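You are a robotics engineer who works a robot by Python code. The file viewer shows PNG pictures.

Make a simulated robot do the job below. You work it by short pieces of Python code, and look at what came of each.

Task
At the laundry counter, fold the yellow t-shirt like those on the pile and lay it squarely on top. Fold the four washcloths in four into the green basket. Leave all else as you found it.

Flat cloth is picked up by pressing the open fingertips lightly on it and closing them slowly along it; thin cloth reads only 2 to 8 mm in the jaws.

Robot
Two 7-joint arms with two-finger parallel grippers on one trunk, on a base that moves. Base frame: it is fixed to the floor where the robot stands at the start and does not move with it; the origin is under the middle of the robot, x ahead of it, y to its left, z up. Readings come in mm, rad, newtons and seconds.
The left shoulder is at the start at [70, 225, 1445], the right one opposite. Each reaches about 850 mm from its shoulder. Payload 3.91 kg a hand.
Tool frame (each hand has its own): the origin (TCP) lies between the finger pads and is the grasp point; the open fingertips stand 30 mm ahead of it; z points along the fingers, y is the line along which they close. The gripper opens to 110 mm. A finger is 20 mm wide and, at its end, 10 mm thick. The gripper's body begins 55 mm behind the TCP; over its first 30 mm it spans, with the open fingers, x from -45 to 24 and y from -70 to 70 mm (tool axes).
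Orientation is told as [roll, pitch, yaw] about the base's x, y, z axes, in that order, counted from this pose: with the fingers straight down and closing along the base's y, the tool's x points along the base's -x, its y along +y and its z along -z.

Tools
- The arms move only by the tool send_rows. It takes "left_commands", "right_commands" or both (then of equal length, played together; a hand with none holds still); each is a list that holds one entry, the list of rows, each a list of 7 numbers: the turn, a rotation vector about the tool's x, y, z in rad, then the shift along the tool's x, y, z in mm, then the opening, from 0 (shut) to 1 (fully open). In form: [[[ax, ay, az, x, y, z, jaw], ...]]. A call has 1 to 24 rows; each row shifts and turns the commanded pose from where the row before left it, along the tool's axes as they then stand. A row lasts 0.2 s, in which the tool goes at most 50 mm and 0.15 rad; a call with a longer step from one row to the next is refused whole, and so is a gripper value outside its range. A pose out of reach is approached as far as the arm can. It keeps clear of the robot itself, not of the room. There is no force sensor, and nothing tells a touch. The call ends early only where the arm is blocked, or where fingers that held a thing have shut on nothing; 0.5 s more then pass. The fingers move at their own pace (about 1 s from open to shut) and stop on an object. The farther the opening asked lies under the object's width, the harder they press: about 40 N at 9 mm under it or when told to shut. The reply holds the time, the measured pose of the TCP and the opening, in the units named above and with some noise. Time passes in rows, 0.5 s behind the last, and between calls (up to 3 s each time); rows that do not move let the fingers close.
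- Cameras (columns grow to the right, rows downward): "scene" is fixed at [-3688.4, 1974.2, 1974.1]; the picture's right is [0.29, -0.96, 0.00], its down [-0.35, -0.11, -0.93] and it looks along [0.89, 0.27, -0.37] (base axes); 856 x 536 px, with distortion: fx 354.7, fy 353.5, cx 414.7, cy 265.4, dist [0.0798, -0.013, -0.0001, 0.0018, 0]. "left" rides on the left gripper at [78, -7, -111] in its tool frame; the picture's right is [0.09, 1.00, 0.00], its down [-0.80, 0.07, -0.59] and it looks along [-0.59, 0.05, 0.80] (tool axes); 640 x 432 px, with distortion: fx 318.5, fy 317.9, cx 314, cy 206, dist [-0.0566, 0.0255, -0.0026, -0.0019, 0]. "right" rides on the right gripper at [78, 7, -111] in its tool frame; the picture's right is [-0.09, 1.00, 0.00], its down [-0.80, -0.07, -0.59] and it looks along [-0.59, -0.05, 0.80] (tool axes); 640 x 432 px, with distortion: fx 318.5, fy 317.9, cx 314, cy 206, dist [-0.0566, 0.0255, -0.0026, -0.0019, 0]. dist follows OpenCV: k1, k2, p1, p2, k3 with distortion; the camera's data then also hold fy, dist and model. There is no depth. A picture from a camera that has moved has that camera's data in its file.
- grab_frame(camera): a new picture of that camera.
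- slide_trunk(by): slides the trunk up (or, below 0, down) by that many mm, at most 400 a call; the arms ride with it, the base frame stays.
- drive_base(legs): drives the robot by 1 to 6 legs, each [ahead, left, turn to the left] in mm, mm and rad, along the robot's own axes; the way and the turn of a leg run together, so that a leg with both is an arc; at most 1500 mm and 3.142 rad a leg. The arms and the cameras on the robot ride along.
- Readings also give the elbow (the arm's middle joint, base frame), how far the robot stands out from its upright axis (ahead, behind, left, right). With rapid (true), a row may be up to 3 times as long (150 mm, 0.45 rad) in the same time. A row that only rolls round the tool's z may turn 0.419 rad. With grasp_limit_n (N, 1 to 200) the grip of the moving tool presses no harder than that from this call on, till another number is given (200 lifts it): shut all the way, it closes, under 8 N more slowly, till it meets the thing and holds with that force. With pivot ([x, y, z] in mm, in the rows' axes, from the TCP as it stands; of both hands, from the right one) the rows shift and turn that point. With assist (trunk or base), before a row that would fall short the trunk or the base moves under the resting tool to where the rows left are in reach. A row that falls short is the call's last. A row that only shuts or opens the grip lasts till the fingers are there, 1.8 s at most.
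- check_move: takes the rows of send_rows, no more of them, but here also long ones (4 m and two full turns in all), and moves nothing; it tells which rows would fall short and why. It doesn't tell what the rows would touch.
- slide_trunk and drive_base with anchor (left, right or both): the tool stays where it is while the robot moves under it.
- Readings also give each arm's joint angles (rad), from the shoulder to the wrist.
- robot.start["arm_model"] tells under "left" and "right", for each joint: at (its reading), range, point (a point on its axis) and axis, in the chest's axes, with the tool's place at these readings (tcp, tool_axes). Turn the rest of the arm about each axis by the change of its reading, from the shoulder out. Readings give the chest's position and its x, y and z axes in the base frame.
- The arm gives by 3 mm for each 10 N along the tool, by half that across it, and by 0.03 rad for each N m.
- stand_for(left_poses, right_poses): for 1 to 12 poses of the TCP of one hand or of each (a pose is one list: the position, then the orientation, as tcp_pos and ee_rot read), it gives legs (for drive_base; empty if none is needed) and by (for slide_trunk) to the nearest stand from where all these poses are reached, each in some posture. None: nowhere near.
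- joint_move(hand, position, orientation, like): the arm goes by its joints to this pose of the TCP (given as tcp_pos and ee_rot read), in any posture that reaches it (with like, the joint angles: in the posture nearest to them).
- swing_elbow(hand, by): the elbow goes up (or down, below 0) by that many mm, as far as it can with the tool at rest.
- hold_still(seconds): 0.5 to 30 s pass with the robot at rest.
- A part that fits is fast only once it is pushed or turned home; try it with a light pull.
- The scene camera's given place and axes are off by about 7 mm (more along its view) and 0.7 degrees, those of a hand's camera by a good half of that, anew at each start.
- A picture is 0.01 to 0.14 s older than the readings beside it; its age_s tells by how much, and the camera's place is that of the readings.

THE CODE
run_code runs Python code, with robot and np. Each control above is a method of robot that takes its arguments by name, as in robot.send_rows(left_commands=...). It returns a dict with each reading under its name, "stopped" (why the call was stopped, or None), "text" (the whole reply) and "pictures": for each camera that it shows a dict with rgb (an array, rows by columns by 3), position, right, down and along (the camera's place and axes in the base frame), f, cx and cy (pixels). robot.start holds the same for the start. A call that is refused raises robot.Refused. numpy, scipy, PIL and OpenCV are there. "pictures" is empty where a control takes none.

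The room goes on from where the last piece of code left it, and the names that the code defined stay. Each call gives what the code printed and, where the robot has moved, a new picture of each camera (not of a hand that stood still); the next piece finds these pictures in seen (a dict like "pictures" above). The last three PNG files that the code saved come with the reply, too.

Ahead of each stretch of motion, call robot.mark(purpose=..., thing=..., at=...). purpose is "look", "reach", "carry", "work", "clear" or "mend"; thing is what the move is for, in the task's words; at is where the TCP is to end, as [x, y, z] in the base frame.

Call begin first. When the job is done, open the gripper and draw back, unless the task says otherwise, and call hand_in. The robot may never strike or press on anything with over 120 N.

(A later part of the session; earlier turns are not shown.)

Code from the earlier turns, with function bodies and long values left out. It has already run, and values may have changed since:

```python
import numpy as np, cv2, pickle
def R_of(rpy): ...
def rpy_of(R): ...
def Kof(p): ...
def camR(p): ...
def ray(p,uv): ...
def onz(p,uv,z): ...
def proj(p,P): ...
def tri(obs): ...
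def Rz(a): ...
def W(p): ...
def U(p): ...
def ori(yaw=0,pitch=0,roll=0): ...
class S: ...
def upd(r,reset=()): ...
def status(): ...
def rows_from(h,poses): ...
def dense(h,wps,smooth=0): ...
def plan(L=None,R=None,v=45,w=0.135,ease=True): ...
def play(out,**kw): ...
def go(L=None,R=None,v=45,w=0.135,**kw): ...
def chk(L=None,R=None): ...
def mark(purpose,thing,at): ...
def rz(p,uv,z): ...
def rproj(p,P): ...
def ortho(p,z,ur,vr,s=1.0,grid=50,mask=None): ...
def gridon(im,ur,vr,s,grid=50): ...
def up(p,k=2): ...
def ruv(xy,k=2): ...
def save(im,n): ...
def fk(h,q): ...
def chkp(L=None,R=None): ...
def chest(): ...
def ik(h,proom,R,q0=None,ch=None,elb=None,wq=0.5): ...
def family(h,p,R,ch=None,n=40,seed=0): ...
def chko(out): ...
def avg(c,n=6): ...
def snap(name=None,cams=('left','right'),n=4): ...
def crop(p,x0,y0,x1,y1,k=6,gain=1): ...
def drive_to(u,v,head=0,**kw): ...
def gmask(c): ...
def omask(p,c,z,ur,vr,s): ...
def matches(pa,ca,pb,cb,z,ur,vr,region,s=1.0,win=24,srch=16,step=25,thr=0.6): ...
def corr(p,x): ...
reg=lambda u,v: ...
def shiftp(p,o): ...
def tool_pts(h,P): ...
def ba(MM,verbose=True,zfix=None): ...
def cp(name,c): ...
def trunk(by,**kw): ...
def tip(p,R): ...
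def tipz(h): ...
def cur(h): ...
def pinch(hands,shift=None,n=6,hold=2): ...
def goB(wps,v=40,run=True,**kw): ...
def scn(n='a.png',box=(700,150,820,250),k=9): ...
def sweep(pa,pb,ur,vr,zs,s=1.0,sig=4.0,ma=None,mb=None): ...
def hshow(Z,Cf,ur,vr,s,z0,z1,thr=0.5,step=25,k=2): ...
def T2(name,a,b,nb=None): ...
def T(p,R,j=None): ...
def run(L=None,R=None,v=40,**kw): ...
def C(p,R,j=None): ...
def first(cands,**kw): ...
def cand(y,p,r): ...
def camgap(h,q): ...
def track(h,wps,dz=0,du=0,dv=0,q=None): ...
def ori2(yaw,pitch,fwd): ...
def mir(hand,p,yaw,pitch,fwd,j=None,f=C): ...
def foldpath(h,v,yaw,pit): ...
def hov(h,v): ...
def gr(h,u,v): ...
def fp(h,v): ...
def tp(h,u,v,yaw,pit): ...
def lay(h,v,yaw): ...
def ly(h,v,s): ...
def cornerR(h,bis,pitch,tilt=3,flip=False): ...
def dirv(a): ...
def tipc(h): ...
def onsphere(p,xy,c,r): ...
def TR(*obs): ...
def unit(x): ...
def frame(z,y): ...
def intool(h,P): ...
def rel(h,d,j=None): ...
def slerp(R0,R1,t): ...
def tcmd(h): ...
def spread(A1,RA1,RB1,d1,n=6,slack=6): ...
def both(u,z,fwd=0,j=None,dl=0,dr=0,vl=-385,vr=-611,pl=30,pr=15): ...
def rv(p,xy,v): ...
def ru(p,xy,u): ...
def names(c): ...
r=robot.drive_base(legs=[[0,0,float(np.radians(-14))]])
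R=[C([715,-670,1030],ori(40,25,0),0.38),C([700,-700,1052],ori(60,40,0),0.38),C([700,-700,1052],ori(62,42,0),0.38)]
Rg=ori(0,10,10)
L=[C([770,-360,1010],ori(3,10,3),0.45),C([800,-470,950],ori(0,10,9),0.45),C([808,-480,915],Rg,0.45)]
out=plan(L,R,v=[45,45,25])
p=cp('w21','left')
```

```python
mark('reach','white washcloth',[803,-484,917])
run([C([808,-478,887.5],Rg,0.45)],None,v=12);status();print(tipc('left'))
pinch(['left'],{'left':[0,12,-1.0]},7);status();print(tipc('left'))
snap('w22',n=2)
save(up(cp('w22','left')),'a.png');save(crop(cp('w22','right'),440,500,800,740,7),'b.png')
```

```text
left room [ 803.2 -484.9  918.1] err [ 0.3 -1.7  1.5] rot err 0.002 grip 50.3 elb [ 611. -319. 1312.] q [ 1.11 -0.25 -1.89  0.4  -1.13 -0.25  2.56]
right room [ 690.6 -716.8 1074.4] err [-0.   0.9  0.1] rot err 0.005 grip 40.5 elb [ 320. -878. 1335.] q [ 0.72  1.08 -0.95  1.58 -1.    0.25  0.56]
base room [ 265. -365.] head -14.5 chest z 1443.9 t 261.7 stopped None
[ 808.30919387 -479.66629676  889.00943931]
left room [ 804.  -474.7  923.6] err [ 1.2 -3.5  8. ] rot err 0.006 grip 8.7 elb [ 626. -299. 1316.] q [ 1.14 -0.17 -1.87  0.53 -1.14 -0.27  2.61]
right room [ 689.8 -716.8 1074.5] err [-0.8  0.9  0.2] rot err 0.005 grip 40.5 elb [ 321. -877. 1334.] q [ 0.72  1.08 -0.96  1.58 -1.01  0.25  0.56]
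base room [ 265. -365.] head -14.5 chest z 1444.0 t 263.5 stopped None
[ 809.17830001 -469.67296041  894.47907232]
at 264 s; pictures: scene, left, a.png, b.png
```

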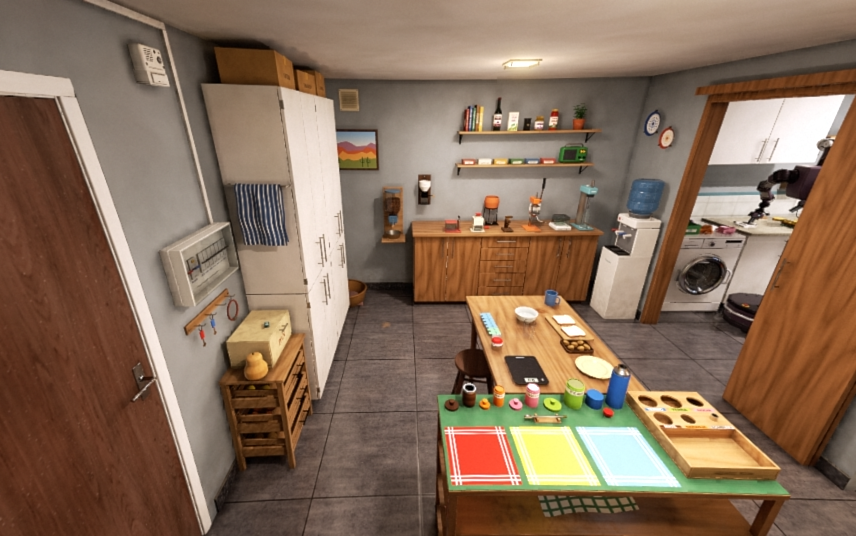

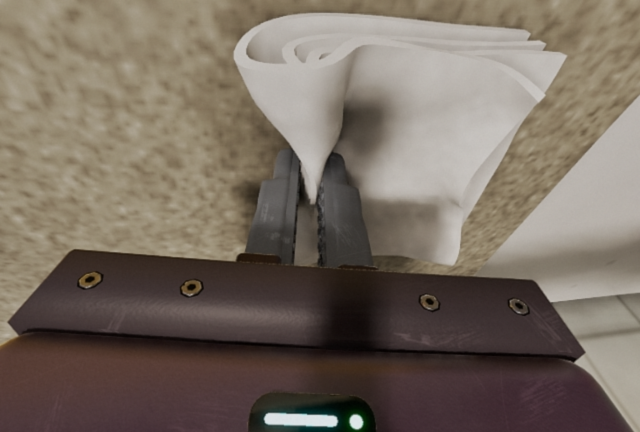

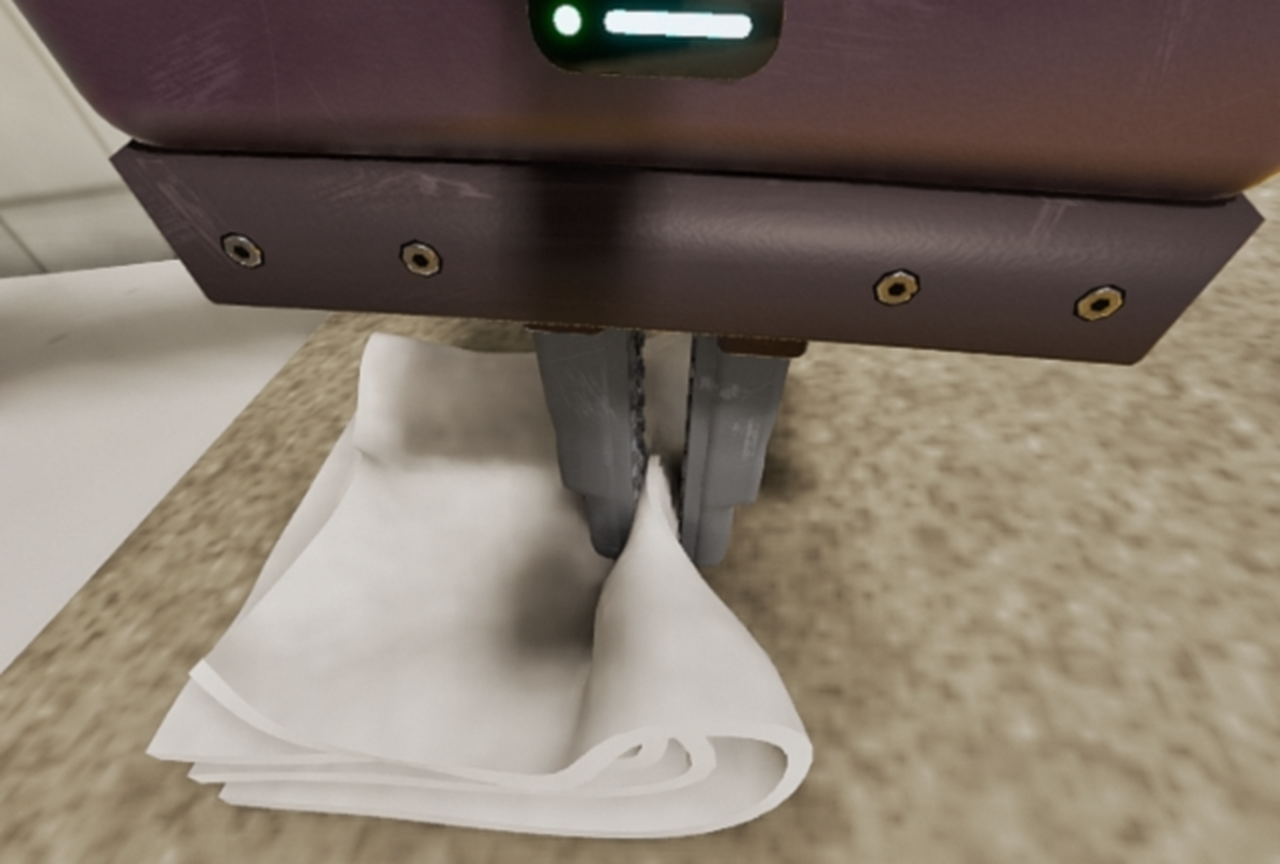

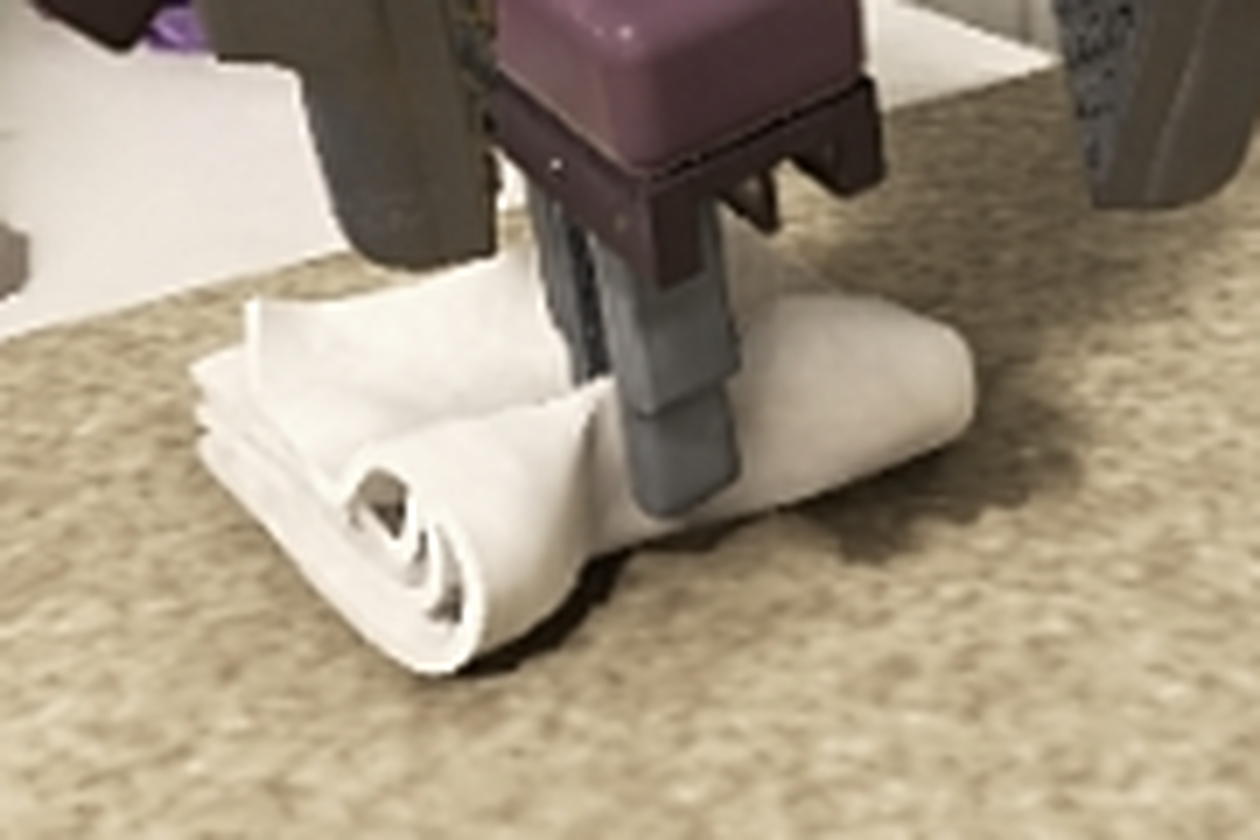

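```python
L=[C([808,-460,925],ori(0,10,7)),C([800,-420,985],ori(0,8,2)),C([780,-385,1050],ori(0,5,0)),C([760,-360,1085],ori(0,3,0))]
mark('carry','white washcloth',L[-1][0])
print(run(L,None,v=[15,28,28,25]));status()
snap('w23',n=1)
save(up(cp('w23','left')),'a.png');save(up(cp('w23','right')),'b.png')
```

```text
True
left room [ 757.1 -359.9 1115.6] err [-1.4  0.1  0.6] rot err 0.003 grip 8.5 elb [ 679.  -86. 1443.] q [ 1.58  0.59 -1.79  1.74 -1.35 -0.08  2.97]
right room [ 690.4 -716.3 1074.6] err [-0.2  1.4  0.3] rot err 0.003 grip 40.5 elb [ 320. -878. 1335.] q [ 0.72  1.08 -0.95  1.58 -1.    0.26  0.56]
base room [ 265. -365.] head -14.5 chest z 1443.8 t 266.7 stopped None
at 268 s; pictures: scene, left, a.png, b.png
```

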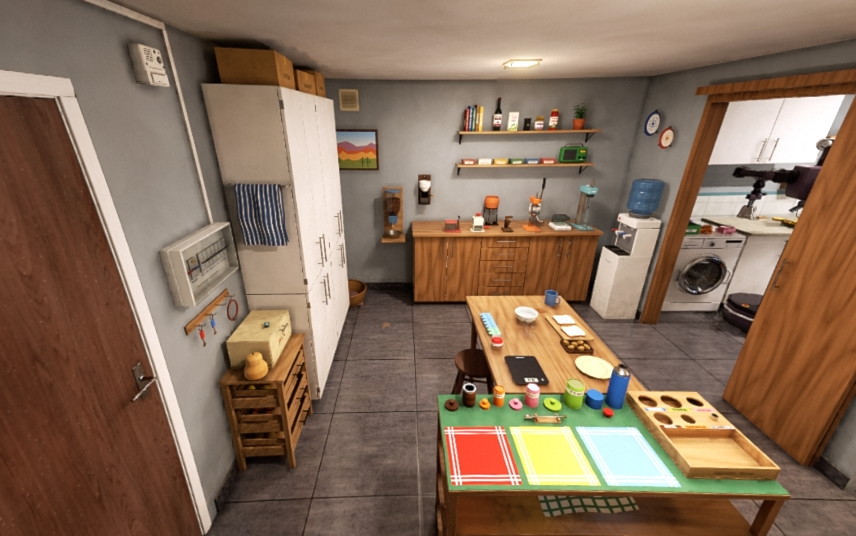

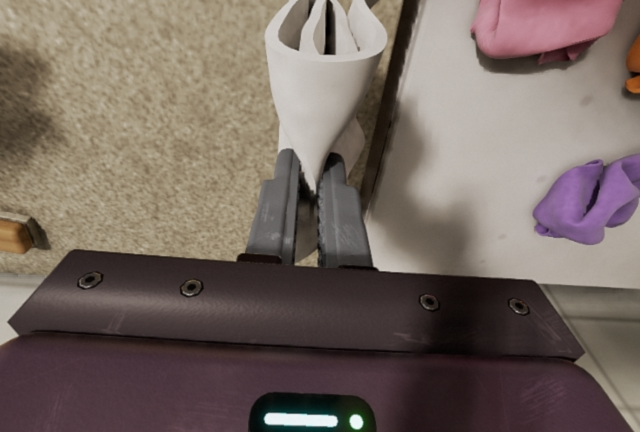

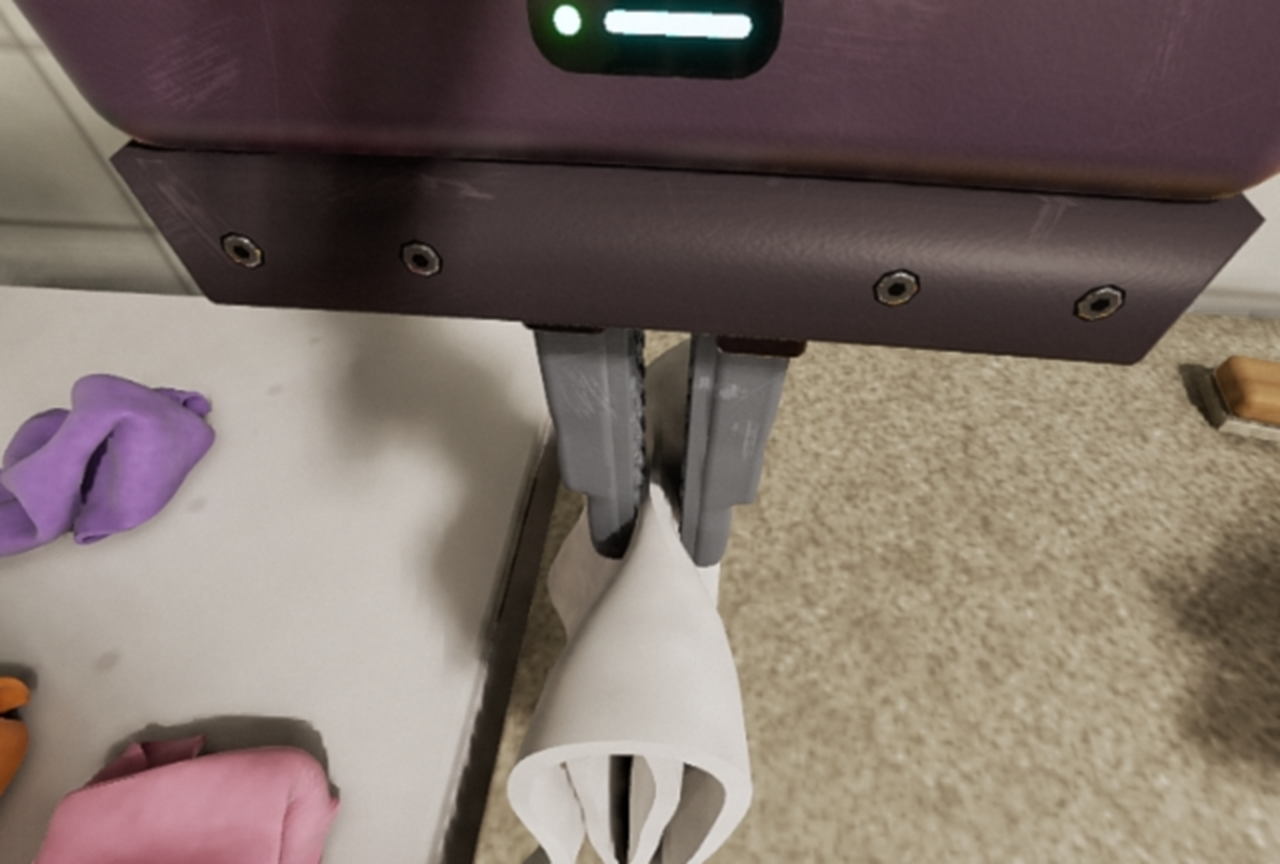

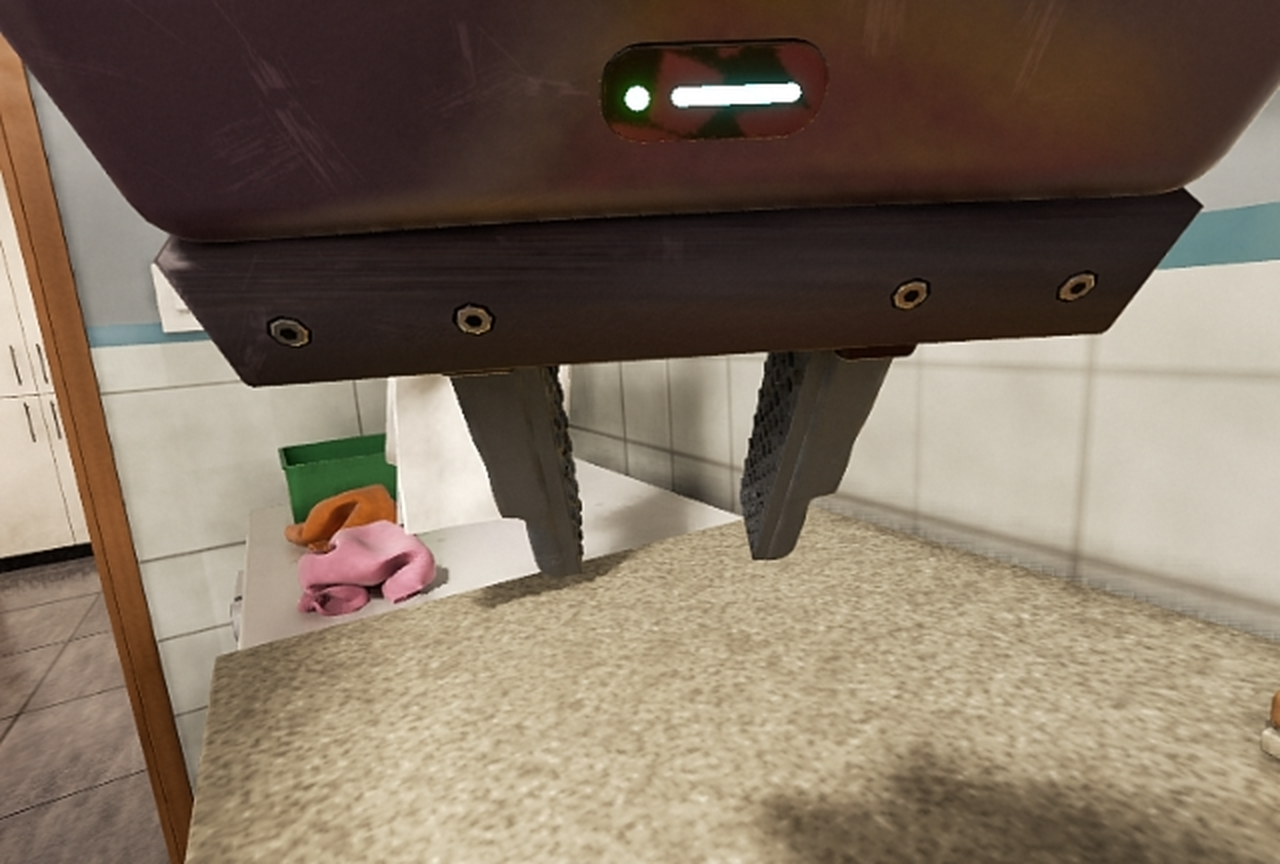

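```python
p=cp('w23','right')
print(rv(p,(410,533),-365),rv(p,(495,520),-365),rv(p,(388,430),-355))
mark('carry','white washcloth',[715,270,1140])
drive_to(265,-367,0);status()
L=[C([725,-100,1115],ori(5,5,0)),C([712,120,1120],ori(2,6,3)),C([712,255,1110],ori(0,6,8))]
out=plan(L,None,v=[40,45,35]);print(len(out['left']),chko(out))
L2=[C([723,285,1010],ori(0,4,15)),C([723,270,965],ori(0,4,15)),C([723,240,925],ori(0,4,14)),C([723,215,890],ori(0,4,10)),C([723,205,878],ori(0,4,8))]
track('left',L+L2)
```

```text
[ 694.14860349 -365.          970.0598793 ] [ 757.01953574 -365.          966.34115012] [ 690.5385601 -355.        1044.5413664]
left room [ 741.3 -238.4 1114.6] err [0. 0. 0.] rot err 0.0 grip 8.4 elb [ 596.    7. 1443.] q [ 1.58  0.59 -1.79  1.74 -1.34 -0.08  2.96]
right room [ 765.5 -599.4 1074.5] err [0. 0. 0.] rot err 0.0 grip 40.5 elb [ 446. -849. 1335.] q [ 0.72  1.08 -0.95  1.58 -1.    0.26  0.56]
base room [ 266. -368.] head 0.2 chest z 1443.8 t 269.8 stopped None
13 every row is in reach
   left [ 722. -100. 1145.] [ 1.67  1.03 -1.81  1.91 -1.35 -0.07  2.53] err 0.0 elb [235. 471.  13.] cam 175
   left [ 709.  118. 1150.] [ 1.71  1.42 -1.84  1.64 -1.36 -0.06  1.83] err 0.0 elb [130. 517.   5.] cam 169
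   left [ 709.  251. 1140.] [ 1.7   1.4  -1.89  1.23 -1.27 -0.04  1.42] err 0.0 elb [135. 516.   4.] cam 170
   left [ 721.  277. 1039.] [ 1.43  1.21 -1.97  1.01 -0.99 -0.02  1.47] err 0.0 elb [187. 498. -23.] cam 173
   left [721. 262. 994.] [ 1.32  1.14 -1.98  0.98 -0.88 -0.01  1.53] err 0.0 elb [200. 489. -42.] cam 173
   left [721. 233. 954.] [ 1.23  1.08 -1.97  0.98 -0.81 -0.01  1.6 ] err 0.0 elb [211. 480. -59.] cam 173
   left [721. 210. 919.] [ 1.14  1.01 -1.96  0.9  -0.75  0.07  1.63] err 0.0 elb [221. 468. -79.] cam 172
   left [721. 201. 908.] [ 1.11  0.98 -1.95  0.87 -0.73  0.11  1.63] err 0.0 elb [224. 463. -87.] cam 172
at 270 s; pictures: scene, right, left
```

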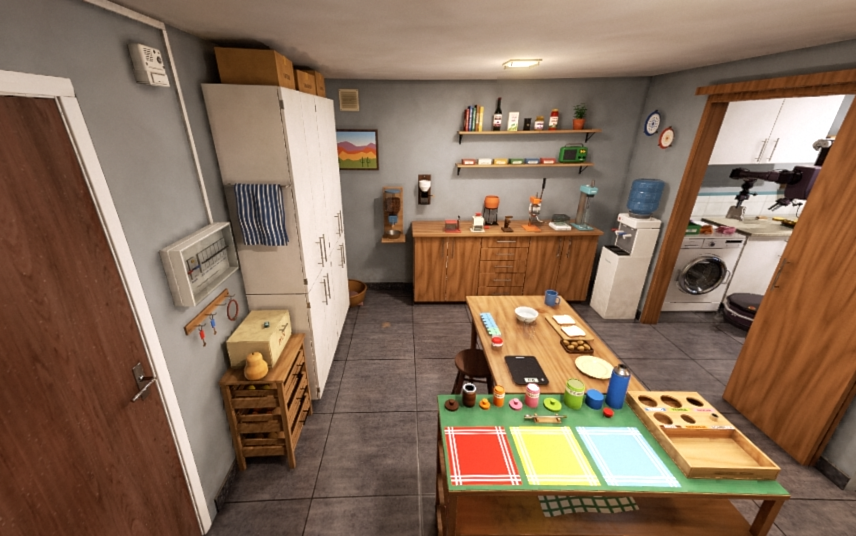

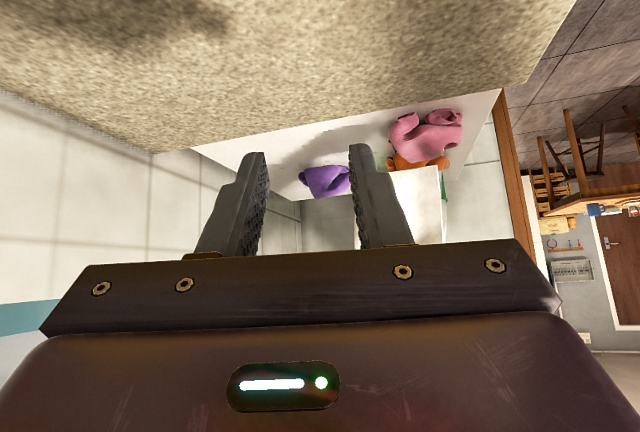

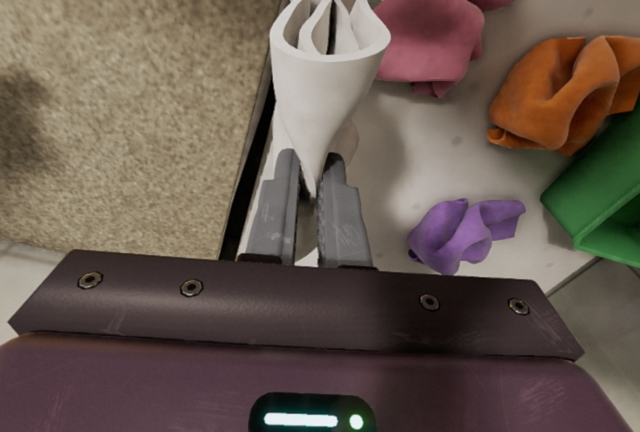

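```python
snap('w24',n=1)
L=[C([728,-100,1095],ori(5,5,0)),C([718,120,1098],ori(2,6,3)),C([718,262,1080],ori(0,6,10))]
print(run(L,None,v=[40,42,30]));status()
snap('w25',('left',),n=2)
p=cp('w25','left');save(up(p),'a.png');save(ortho(p,940,(580,880),(80,400),3,50),'b.png')
```

```text
True
left room [ 714.9  256.5 1110. ] err [-0.  -0.3  0.6] rot err 0.002 grip 8.3 elb [ 414.  148. 1445.] q [ 1.69  1.37 -1.98  1.23 -1.18 -0.04  1.45]
right room [ 765.1 -598.  1075. ] err [-0.4  1.4  0.5] rot err 0.002 grip 40.5 elb [ 447. -849. 1334.] q [ 0.72  1.08 -0.95  1.58 -1.01  0.26  0.56]
base room [ 266. -368.] head 0.2 chest z 1443.0 t 275.4 stopped None
at 277 s; pictures: scene, left, a.png, b.png
```

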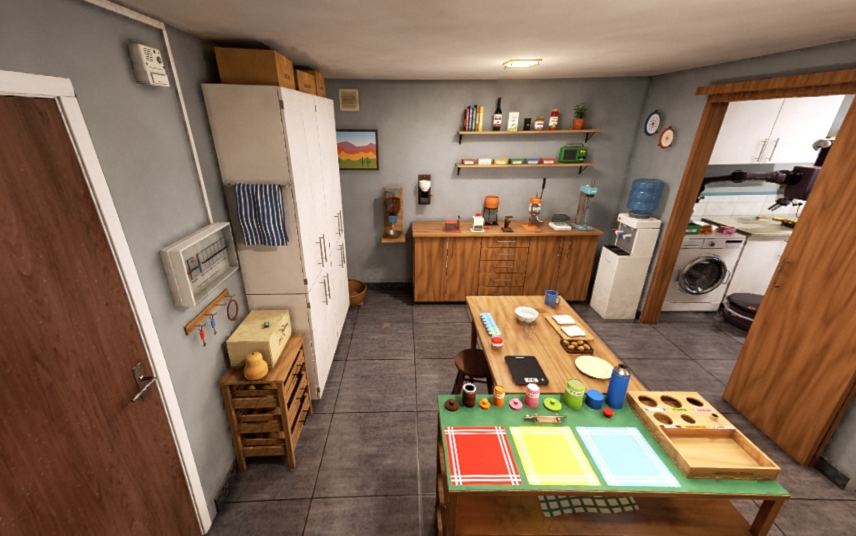

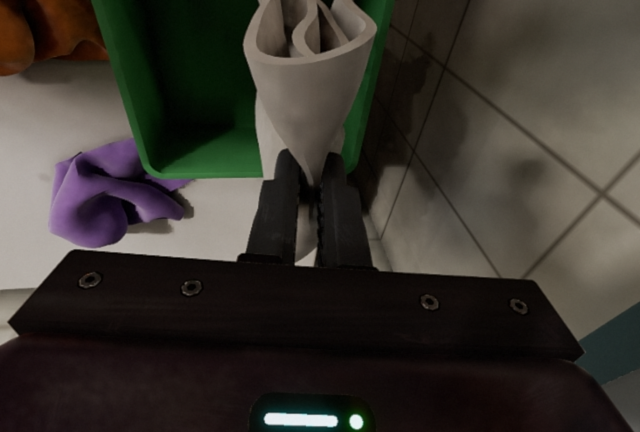

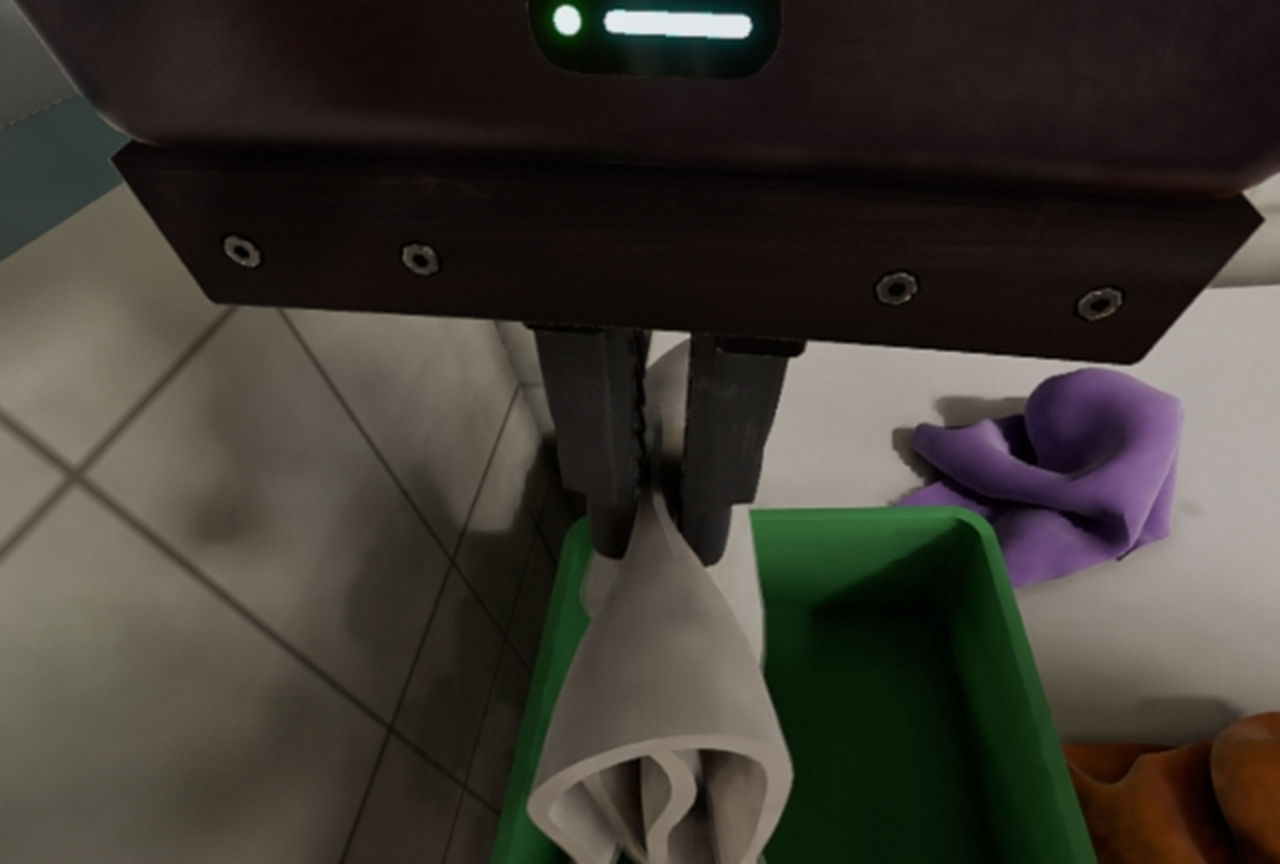

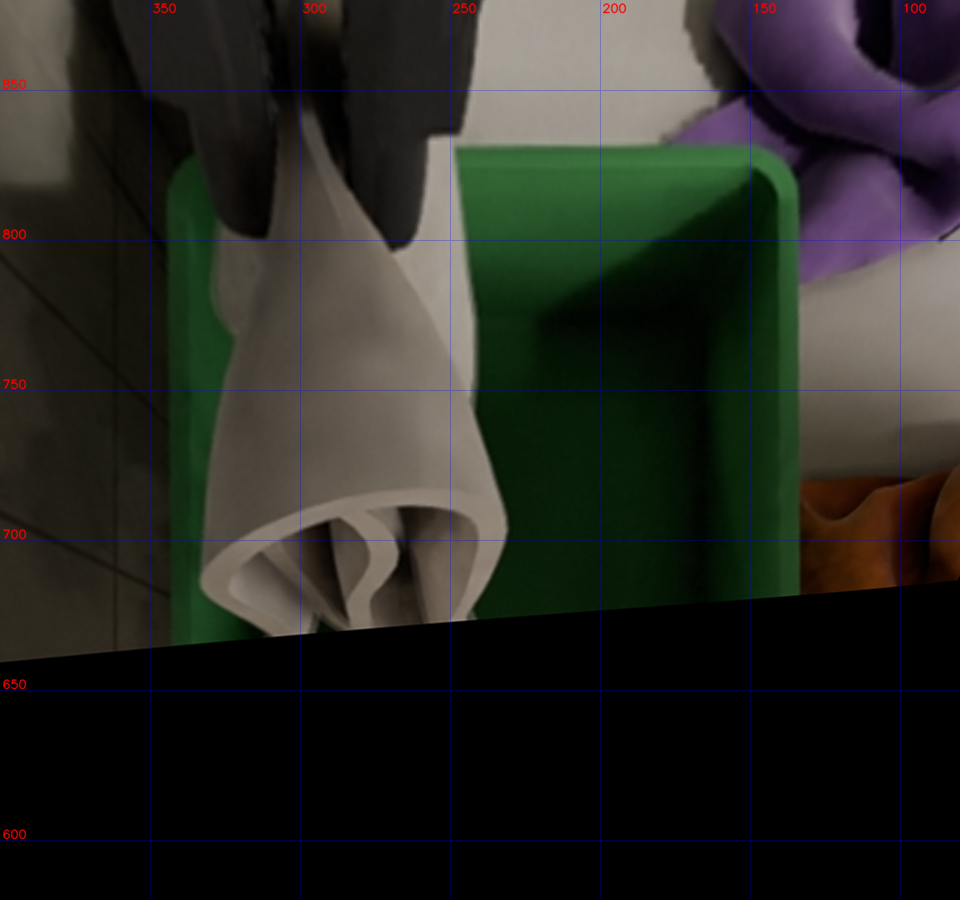

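```python
L2=[C([722,285,1030],ori(0,4,13)),C([723,292,988],ori(0,4,15)),C([723,272,958],ori(0,4,15)),C([723,242,922],ori(0,4,14)),C([723,215,892],ori(0,4,10)),C([723,203,880],ori(0,4,8))]
mark('carry','white washcloth',L2[-1][0])
print(run(L2,None,v=[25,22,20,20,18,10]));status()
snap('w26',('left',),n=2)
p=cp('w26','left');save(np.clip(up(p)*1.5,0,255).astype(np.uint8),'a.png')
```

```text
True
left room [720.8 198.1 911.6] err [-0.2 -0.7  2. ] rot err 0.008 grip 8.3 elb [ 492.  101. 1365.] q [ 1.15  1.01 -2.    0.93 -0.72  0.09  1.67]
right room [ 764.7 -599.  1074.9] err [-0.7  0.4  0.4] rot err 0.002 grip 40.5 elb [ 447. -849. 1335.] q [ 0.72  1.08 -0.96  1.58 -1.    0.26  0.56]
base room [ 266. -368.] head 0.2 chest z 1444.4 t 280.9 stopped None
at 281 s; pictures: scene, left, a.png
```

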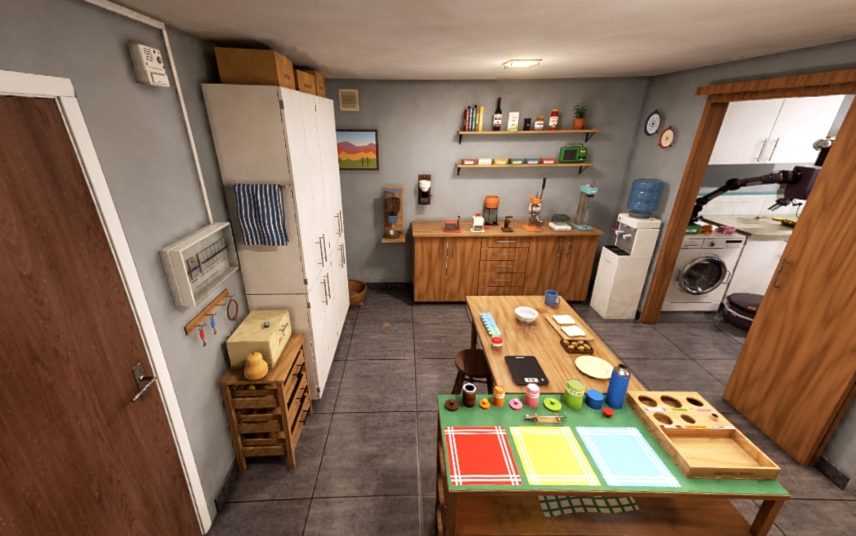

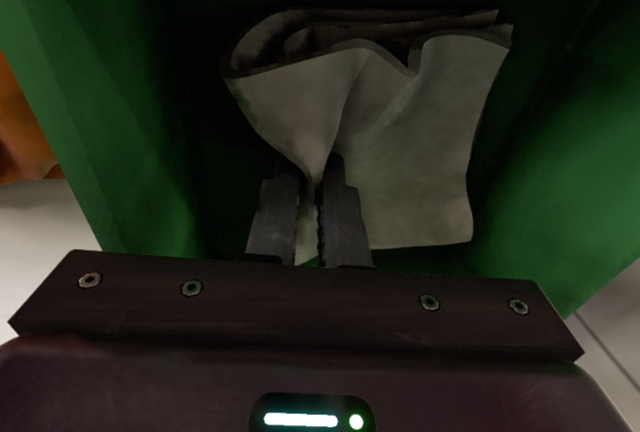

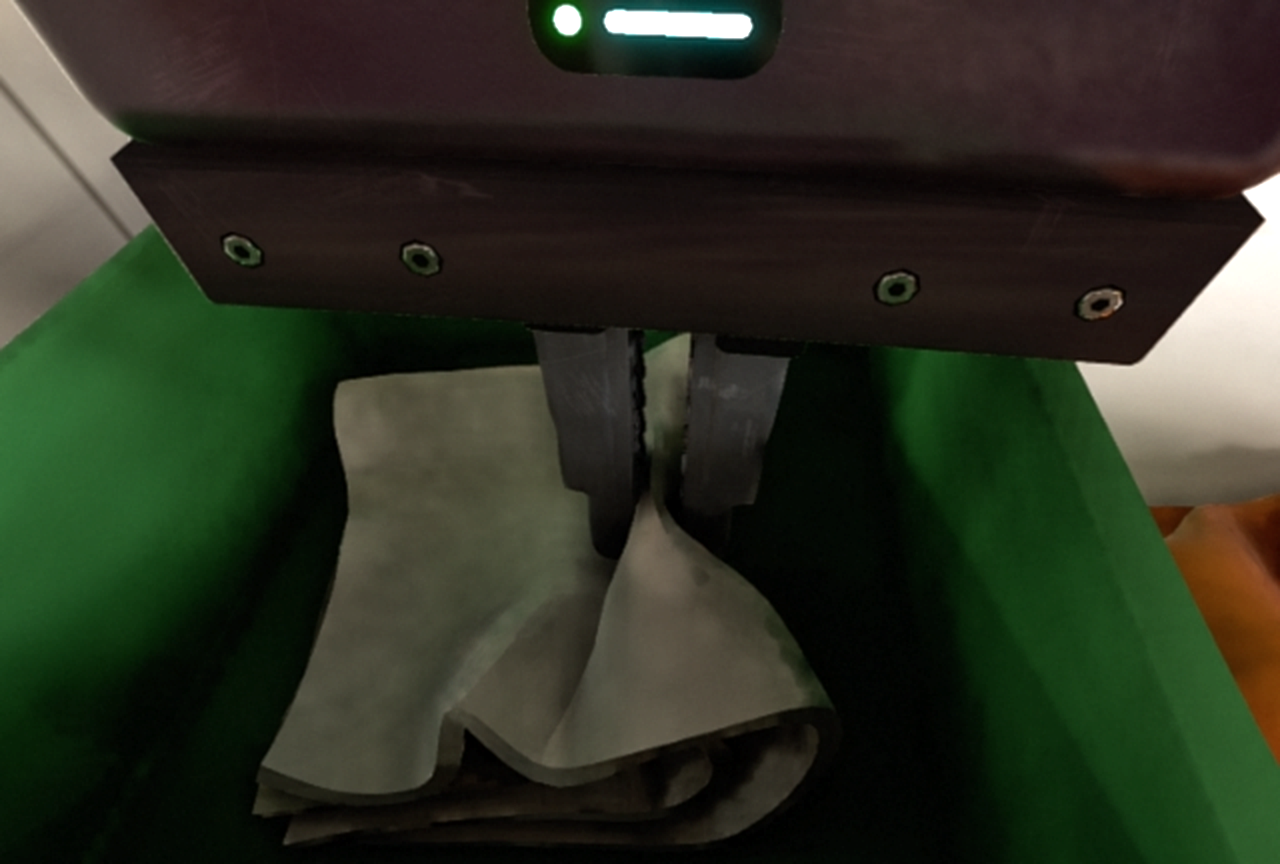

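```python
ims=[ortho(cp(n,'left'),856,(580,820),(-40,190),2.6,50) for n in('w18','w20','w24')]
save(np.clip(np.hstack(ims)*1.2,0,255).astype(np.uint8),'a.png')
ims=[ortho(cp(n,'left'),856,(800,1040),(-30,200),2.6,50) for n in('w18','w20','w25')]
save(np.clip(np.hstack(ims)*1.2,0,255).astype(np.uint8),'b.png')
print(list(S.pics.keys()))
```

```text
['start', 's1', 's2', 's3', 's4', 's5', 's6', 's7', 's8', 's9', 's10', 's11', 's12', 's13', 's14', 's15', 's16', 's17', 's18', 's19', 's20', 's21', 's22', 's23', 's24', 's25', 's26', 's27', 's28', 's29', 's30', 's31', 's32', 's33', 's34', 's35', 's36', 's37', 's38', 'w1', 'w2', 'w3', 'w4', 'w5', 'w5b', 'w6', 'w7', 'w8', 'w9', 'w10', 'w11', 'w12', 'w13', 'w14', 'w15', 'w16', 'w17', 'w18', 'w19', 'w20', 'w21', 'w22', 'w23', 'w24', 'w25', 'w26']
at 281 s; pictures: a.png, b.png
```

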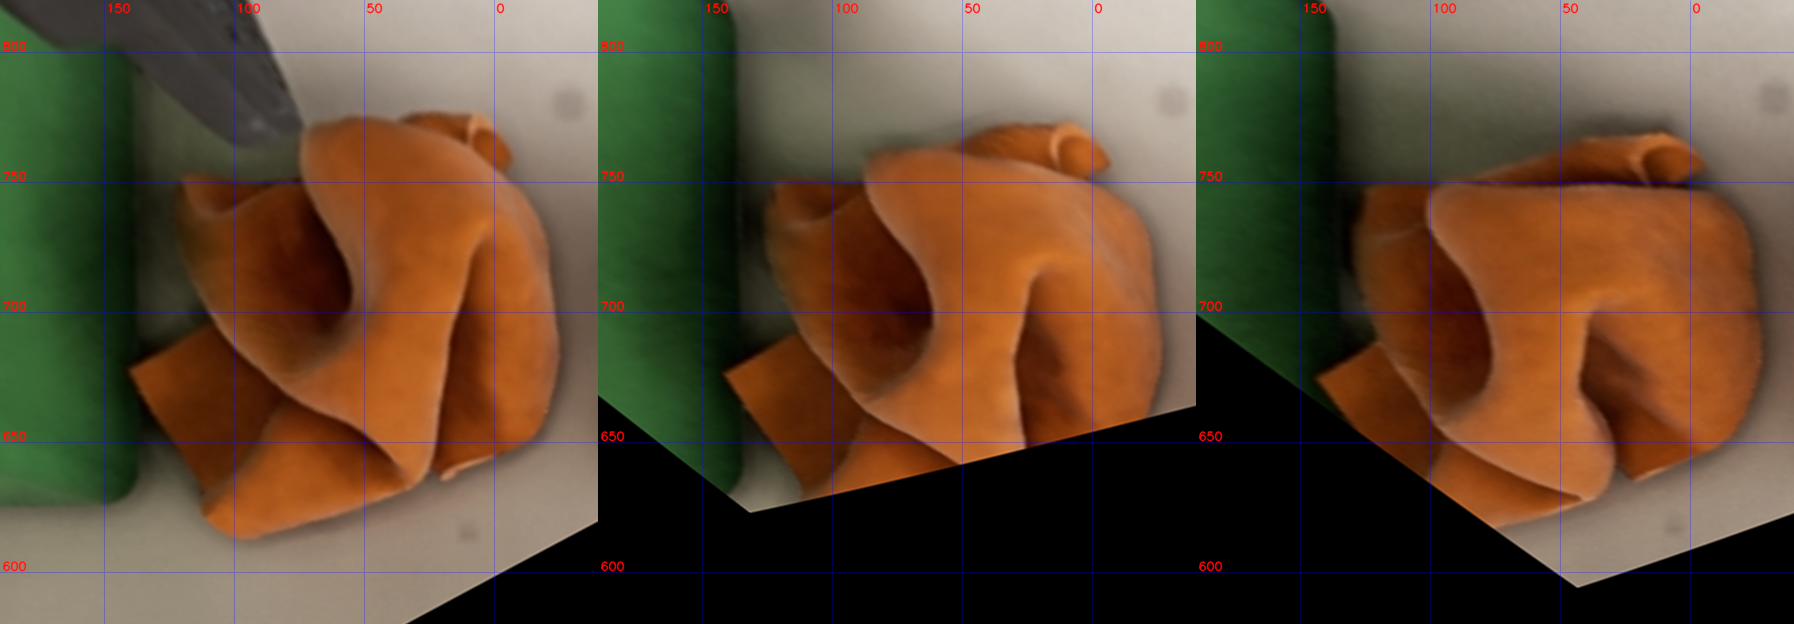

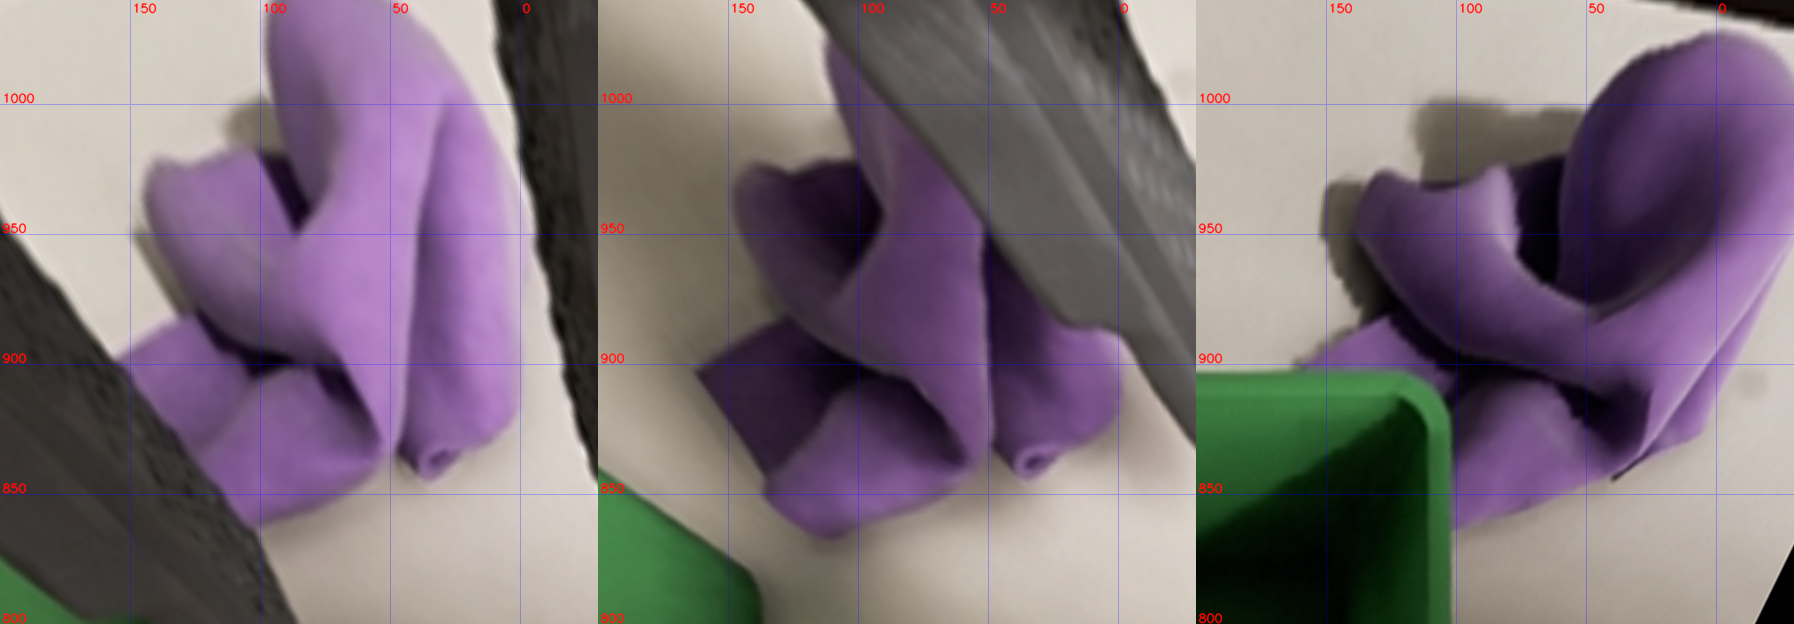

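```python
L=[C([723,200,882],ori(0,4,7),0.18),C([723,195,884],ori(0,4,5),0.3),C([720,195,925],ori(0,4,2),0.3),C([705,190,975],ori(-3,4,0),0.3),C([685,150,995],ori(-8,2,4),0.25)]
mark('clear','white washcloth',L[-1][0])
print(run(L,None,v=[2,3,20,30,30]));status()
snap('o1',('left',),n=4)
p=cp('o1','left');save(np.clip(up(p)*1.5,0,255).astype(np.uint8),'a.png');save(np.clip(ortho(p,866,(600,880),(0,380),2.6,50)*1.8,0,255).astype(np.uint8),'b.png')
```

```text
True
left room [ 683.   146.9 1024.6] err [-0.6 -1.1 -0.3] rot err 0.005 grip 27.1 elb [ 418.  147. 1427.] q [ 1.48  1.35 -1.98  1.49 -1.03 -0.05  1.58]
right room [ 764.8 -598.4 1074.9] err [-0.6  1.   0.4] rot err 0.002 grip 40.5 elb [ 447. -849. 1334.] q [ 0.72  1.08 -0.95  1.58 -1.01  0.26  0.56]
base room [ 266. -368.] head 0.2 chest z 1443.1 t 284.2 stopped None
at 284 s; pictures: scene, left, a.png, b.png
```

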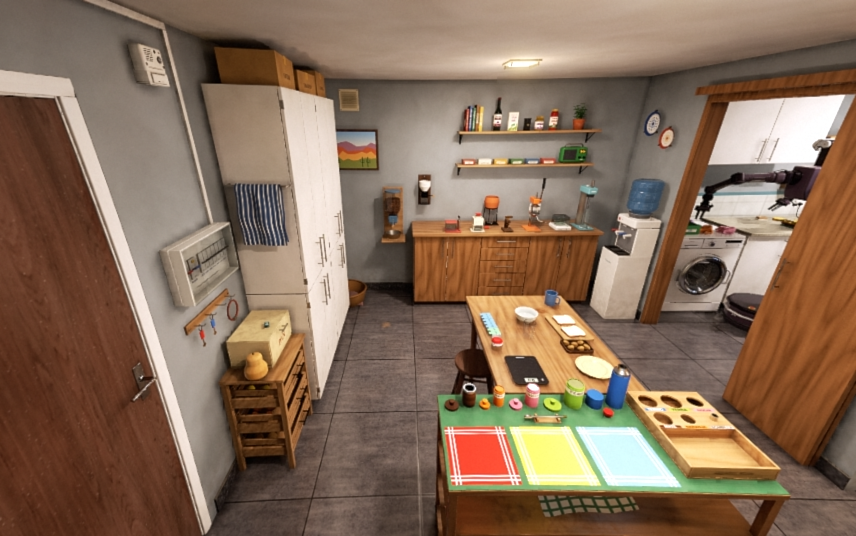

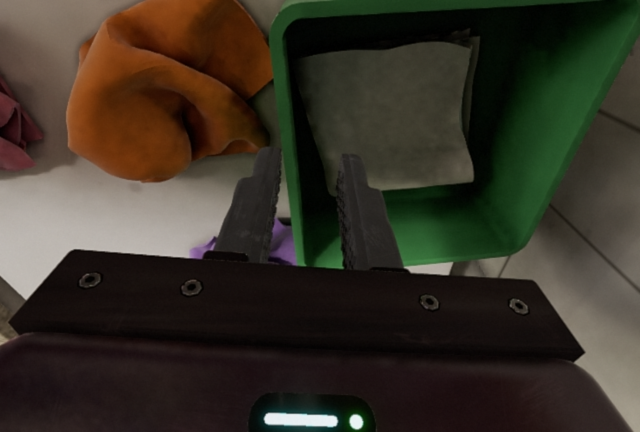

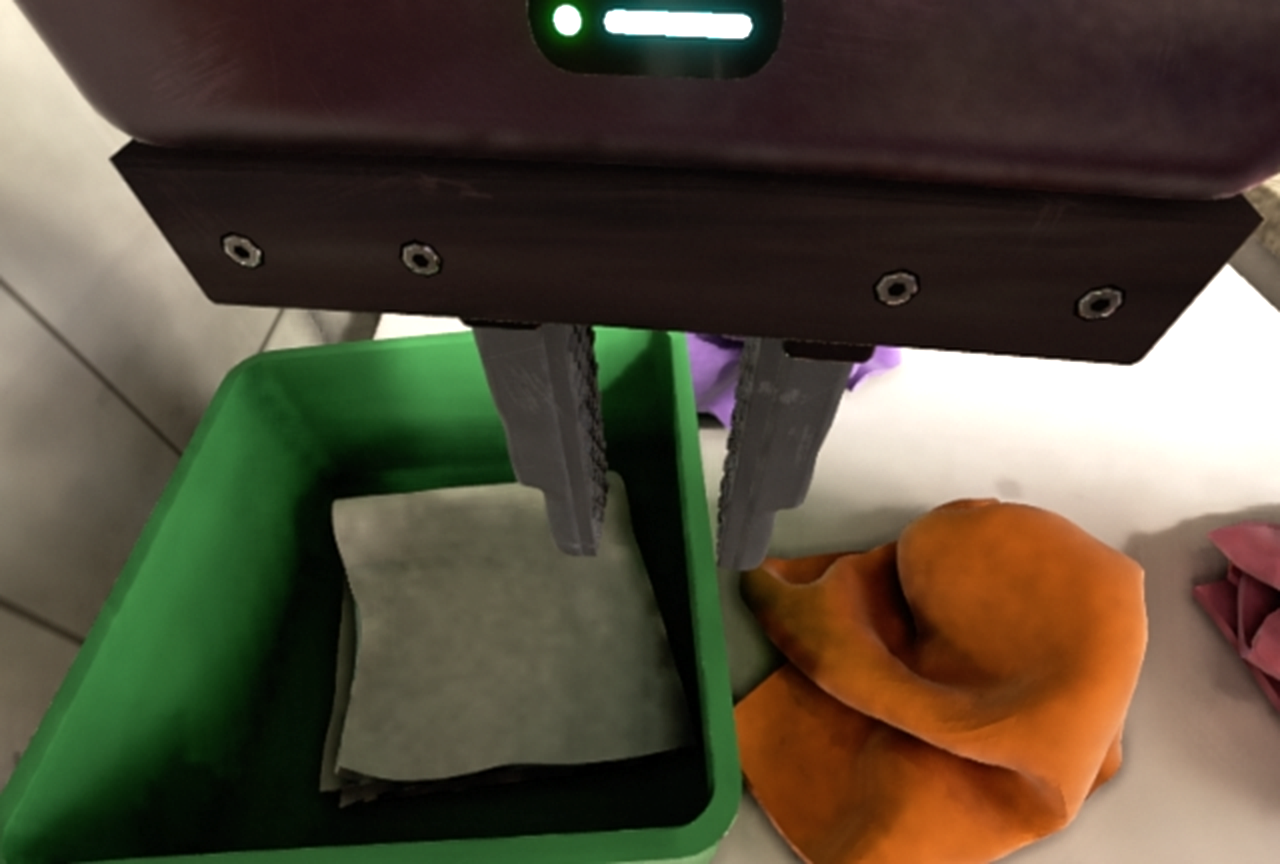

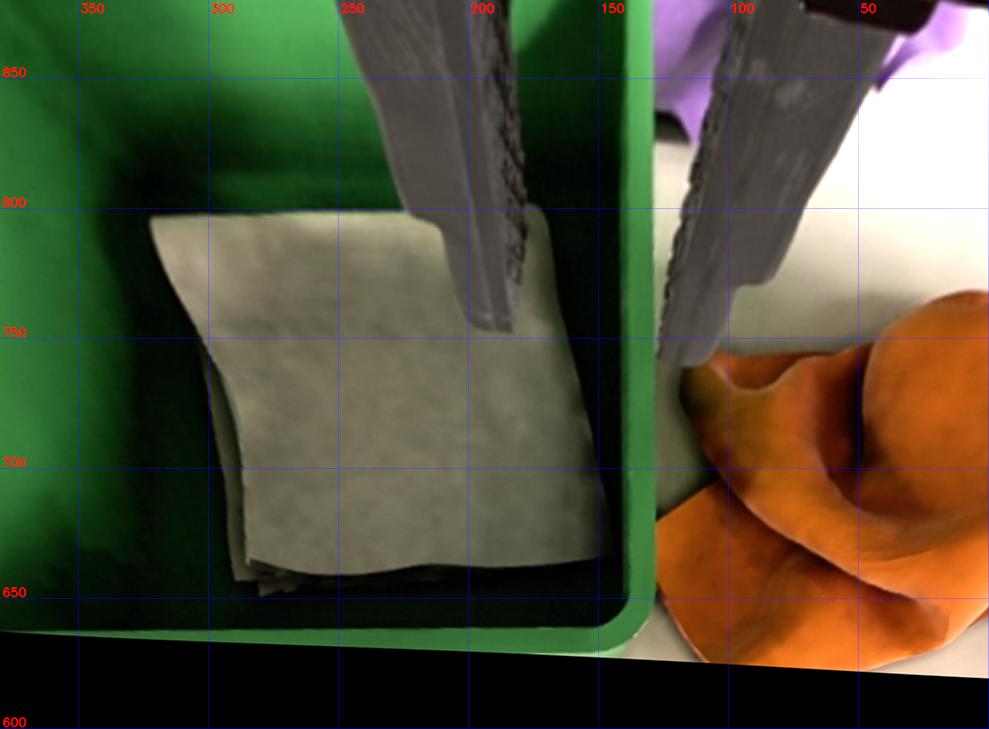

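```python
def inner(P,R,j,side=1):
    "waypoint with the inner finger's tip (its gripping face) at P; side=1: the hand's right finger"
    return C(np.array(P,float)+side*j*55*U(R[:,1]),R,j)
Ra=ori(-14,0,12)
L=[inner([668,98,965],ori(-14,0,10),0.14),inner([667,97,920],Ra,0.12),inner([669,108,866],Ra,0.12),inner([669,110,854],Ra,0.12)]
mark('reach','orange washcloth',L[-1][0])
print(run(L,None,v=[30,25,22,7]));status();print(tipc('left'))
snap('o2',('left',),n=2)
save(np.clip(up(cp('o2','left'))*1.2,0,255).astype(np.uint8),'a.png')
```

```text
True
left room [668.9 108.3 886.1] err [-0.1 -1.9  1.4] rot err 0.005 grip 9.8 elb [ 481.  110. 1370.] q [ 1.16  1.06 -2.09  1.33 -0.69 -0.22  1.66]
right room [ 765.  -599.  1074.8] err [-0.5  0.4  0.3] rot err 0.002 grip 40.5 elb [ 447. -849. 1334.] q [ 0.72  1.08 -0.95  1.58 -1.01  0.26  0.56]
base room [ 266. -368.] head 0.2 chest z 1443.8 t 287.1 stopped None
[670.56027054 114.45034541 856.77820053]
at 287 s; pictures: scene, left, a.png
```

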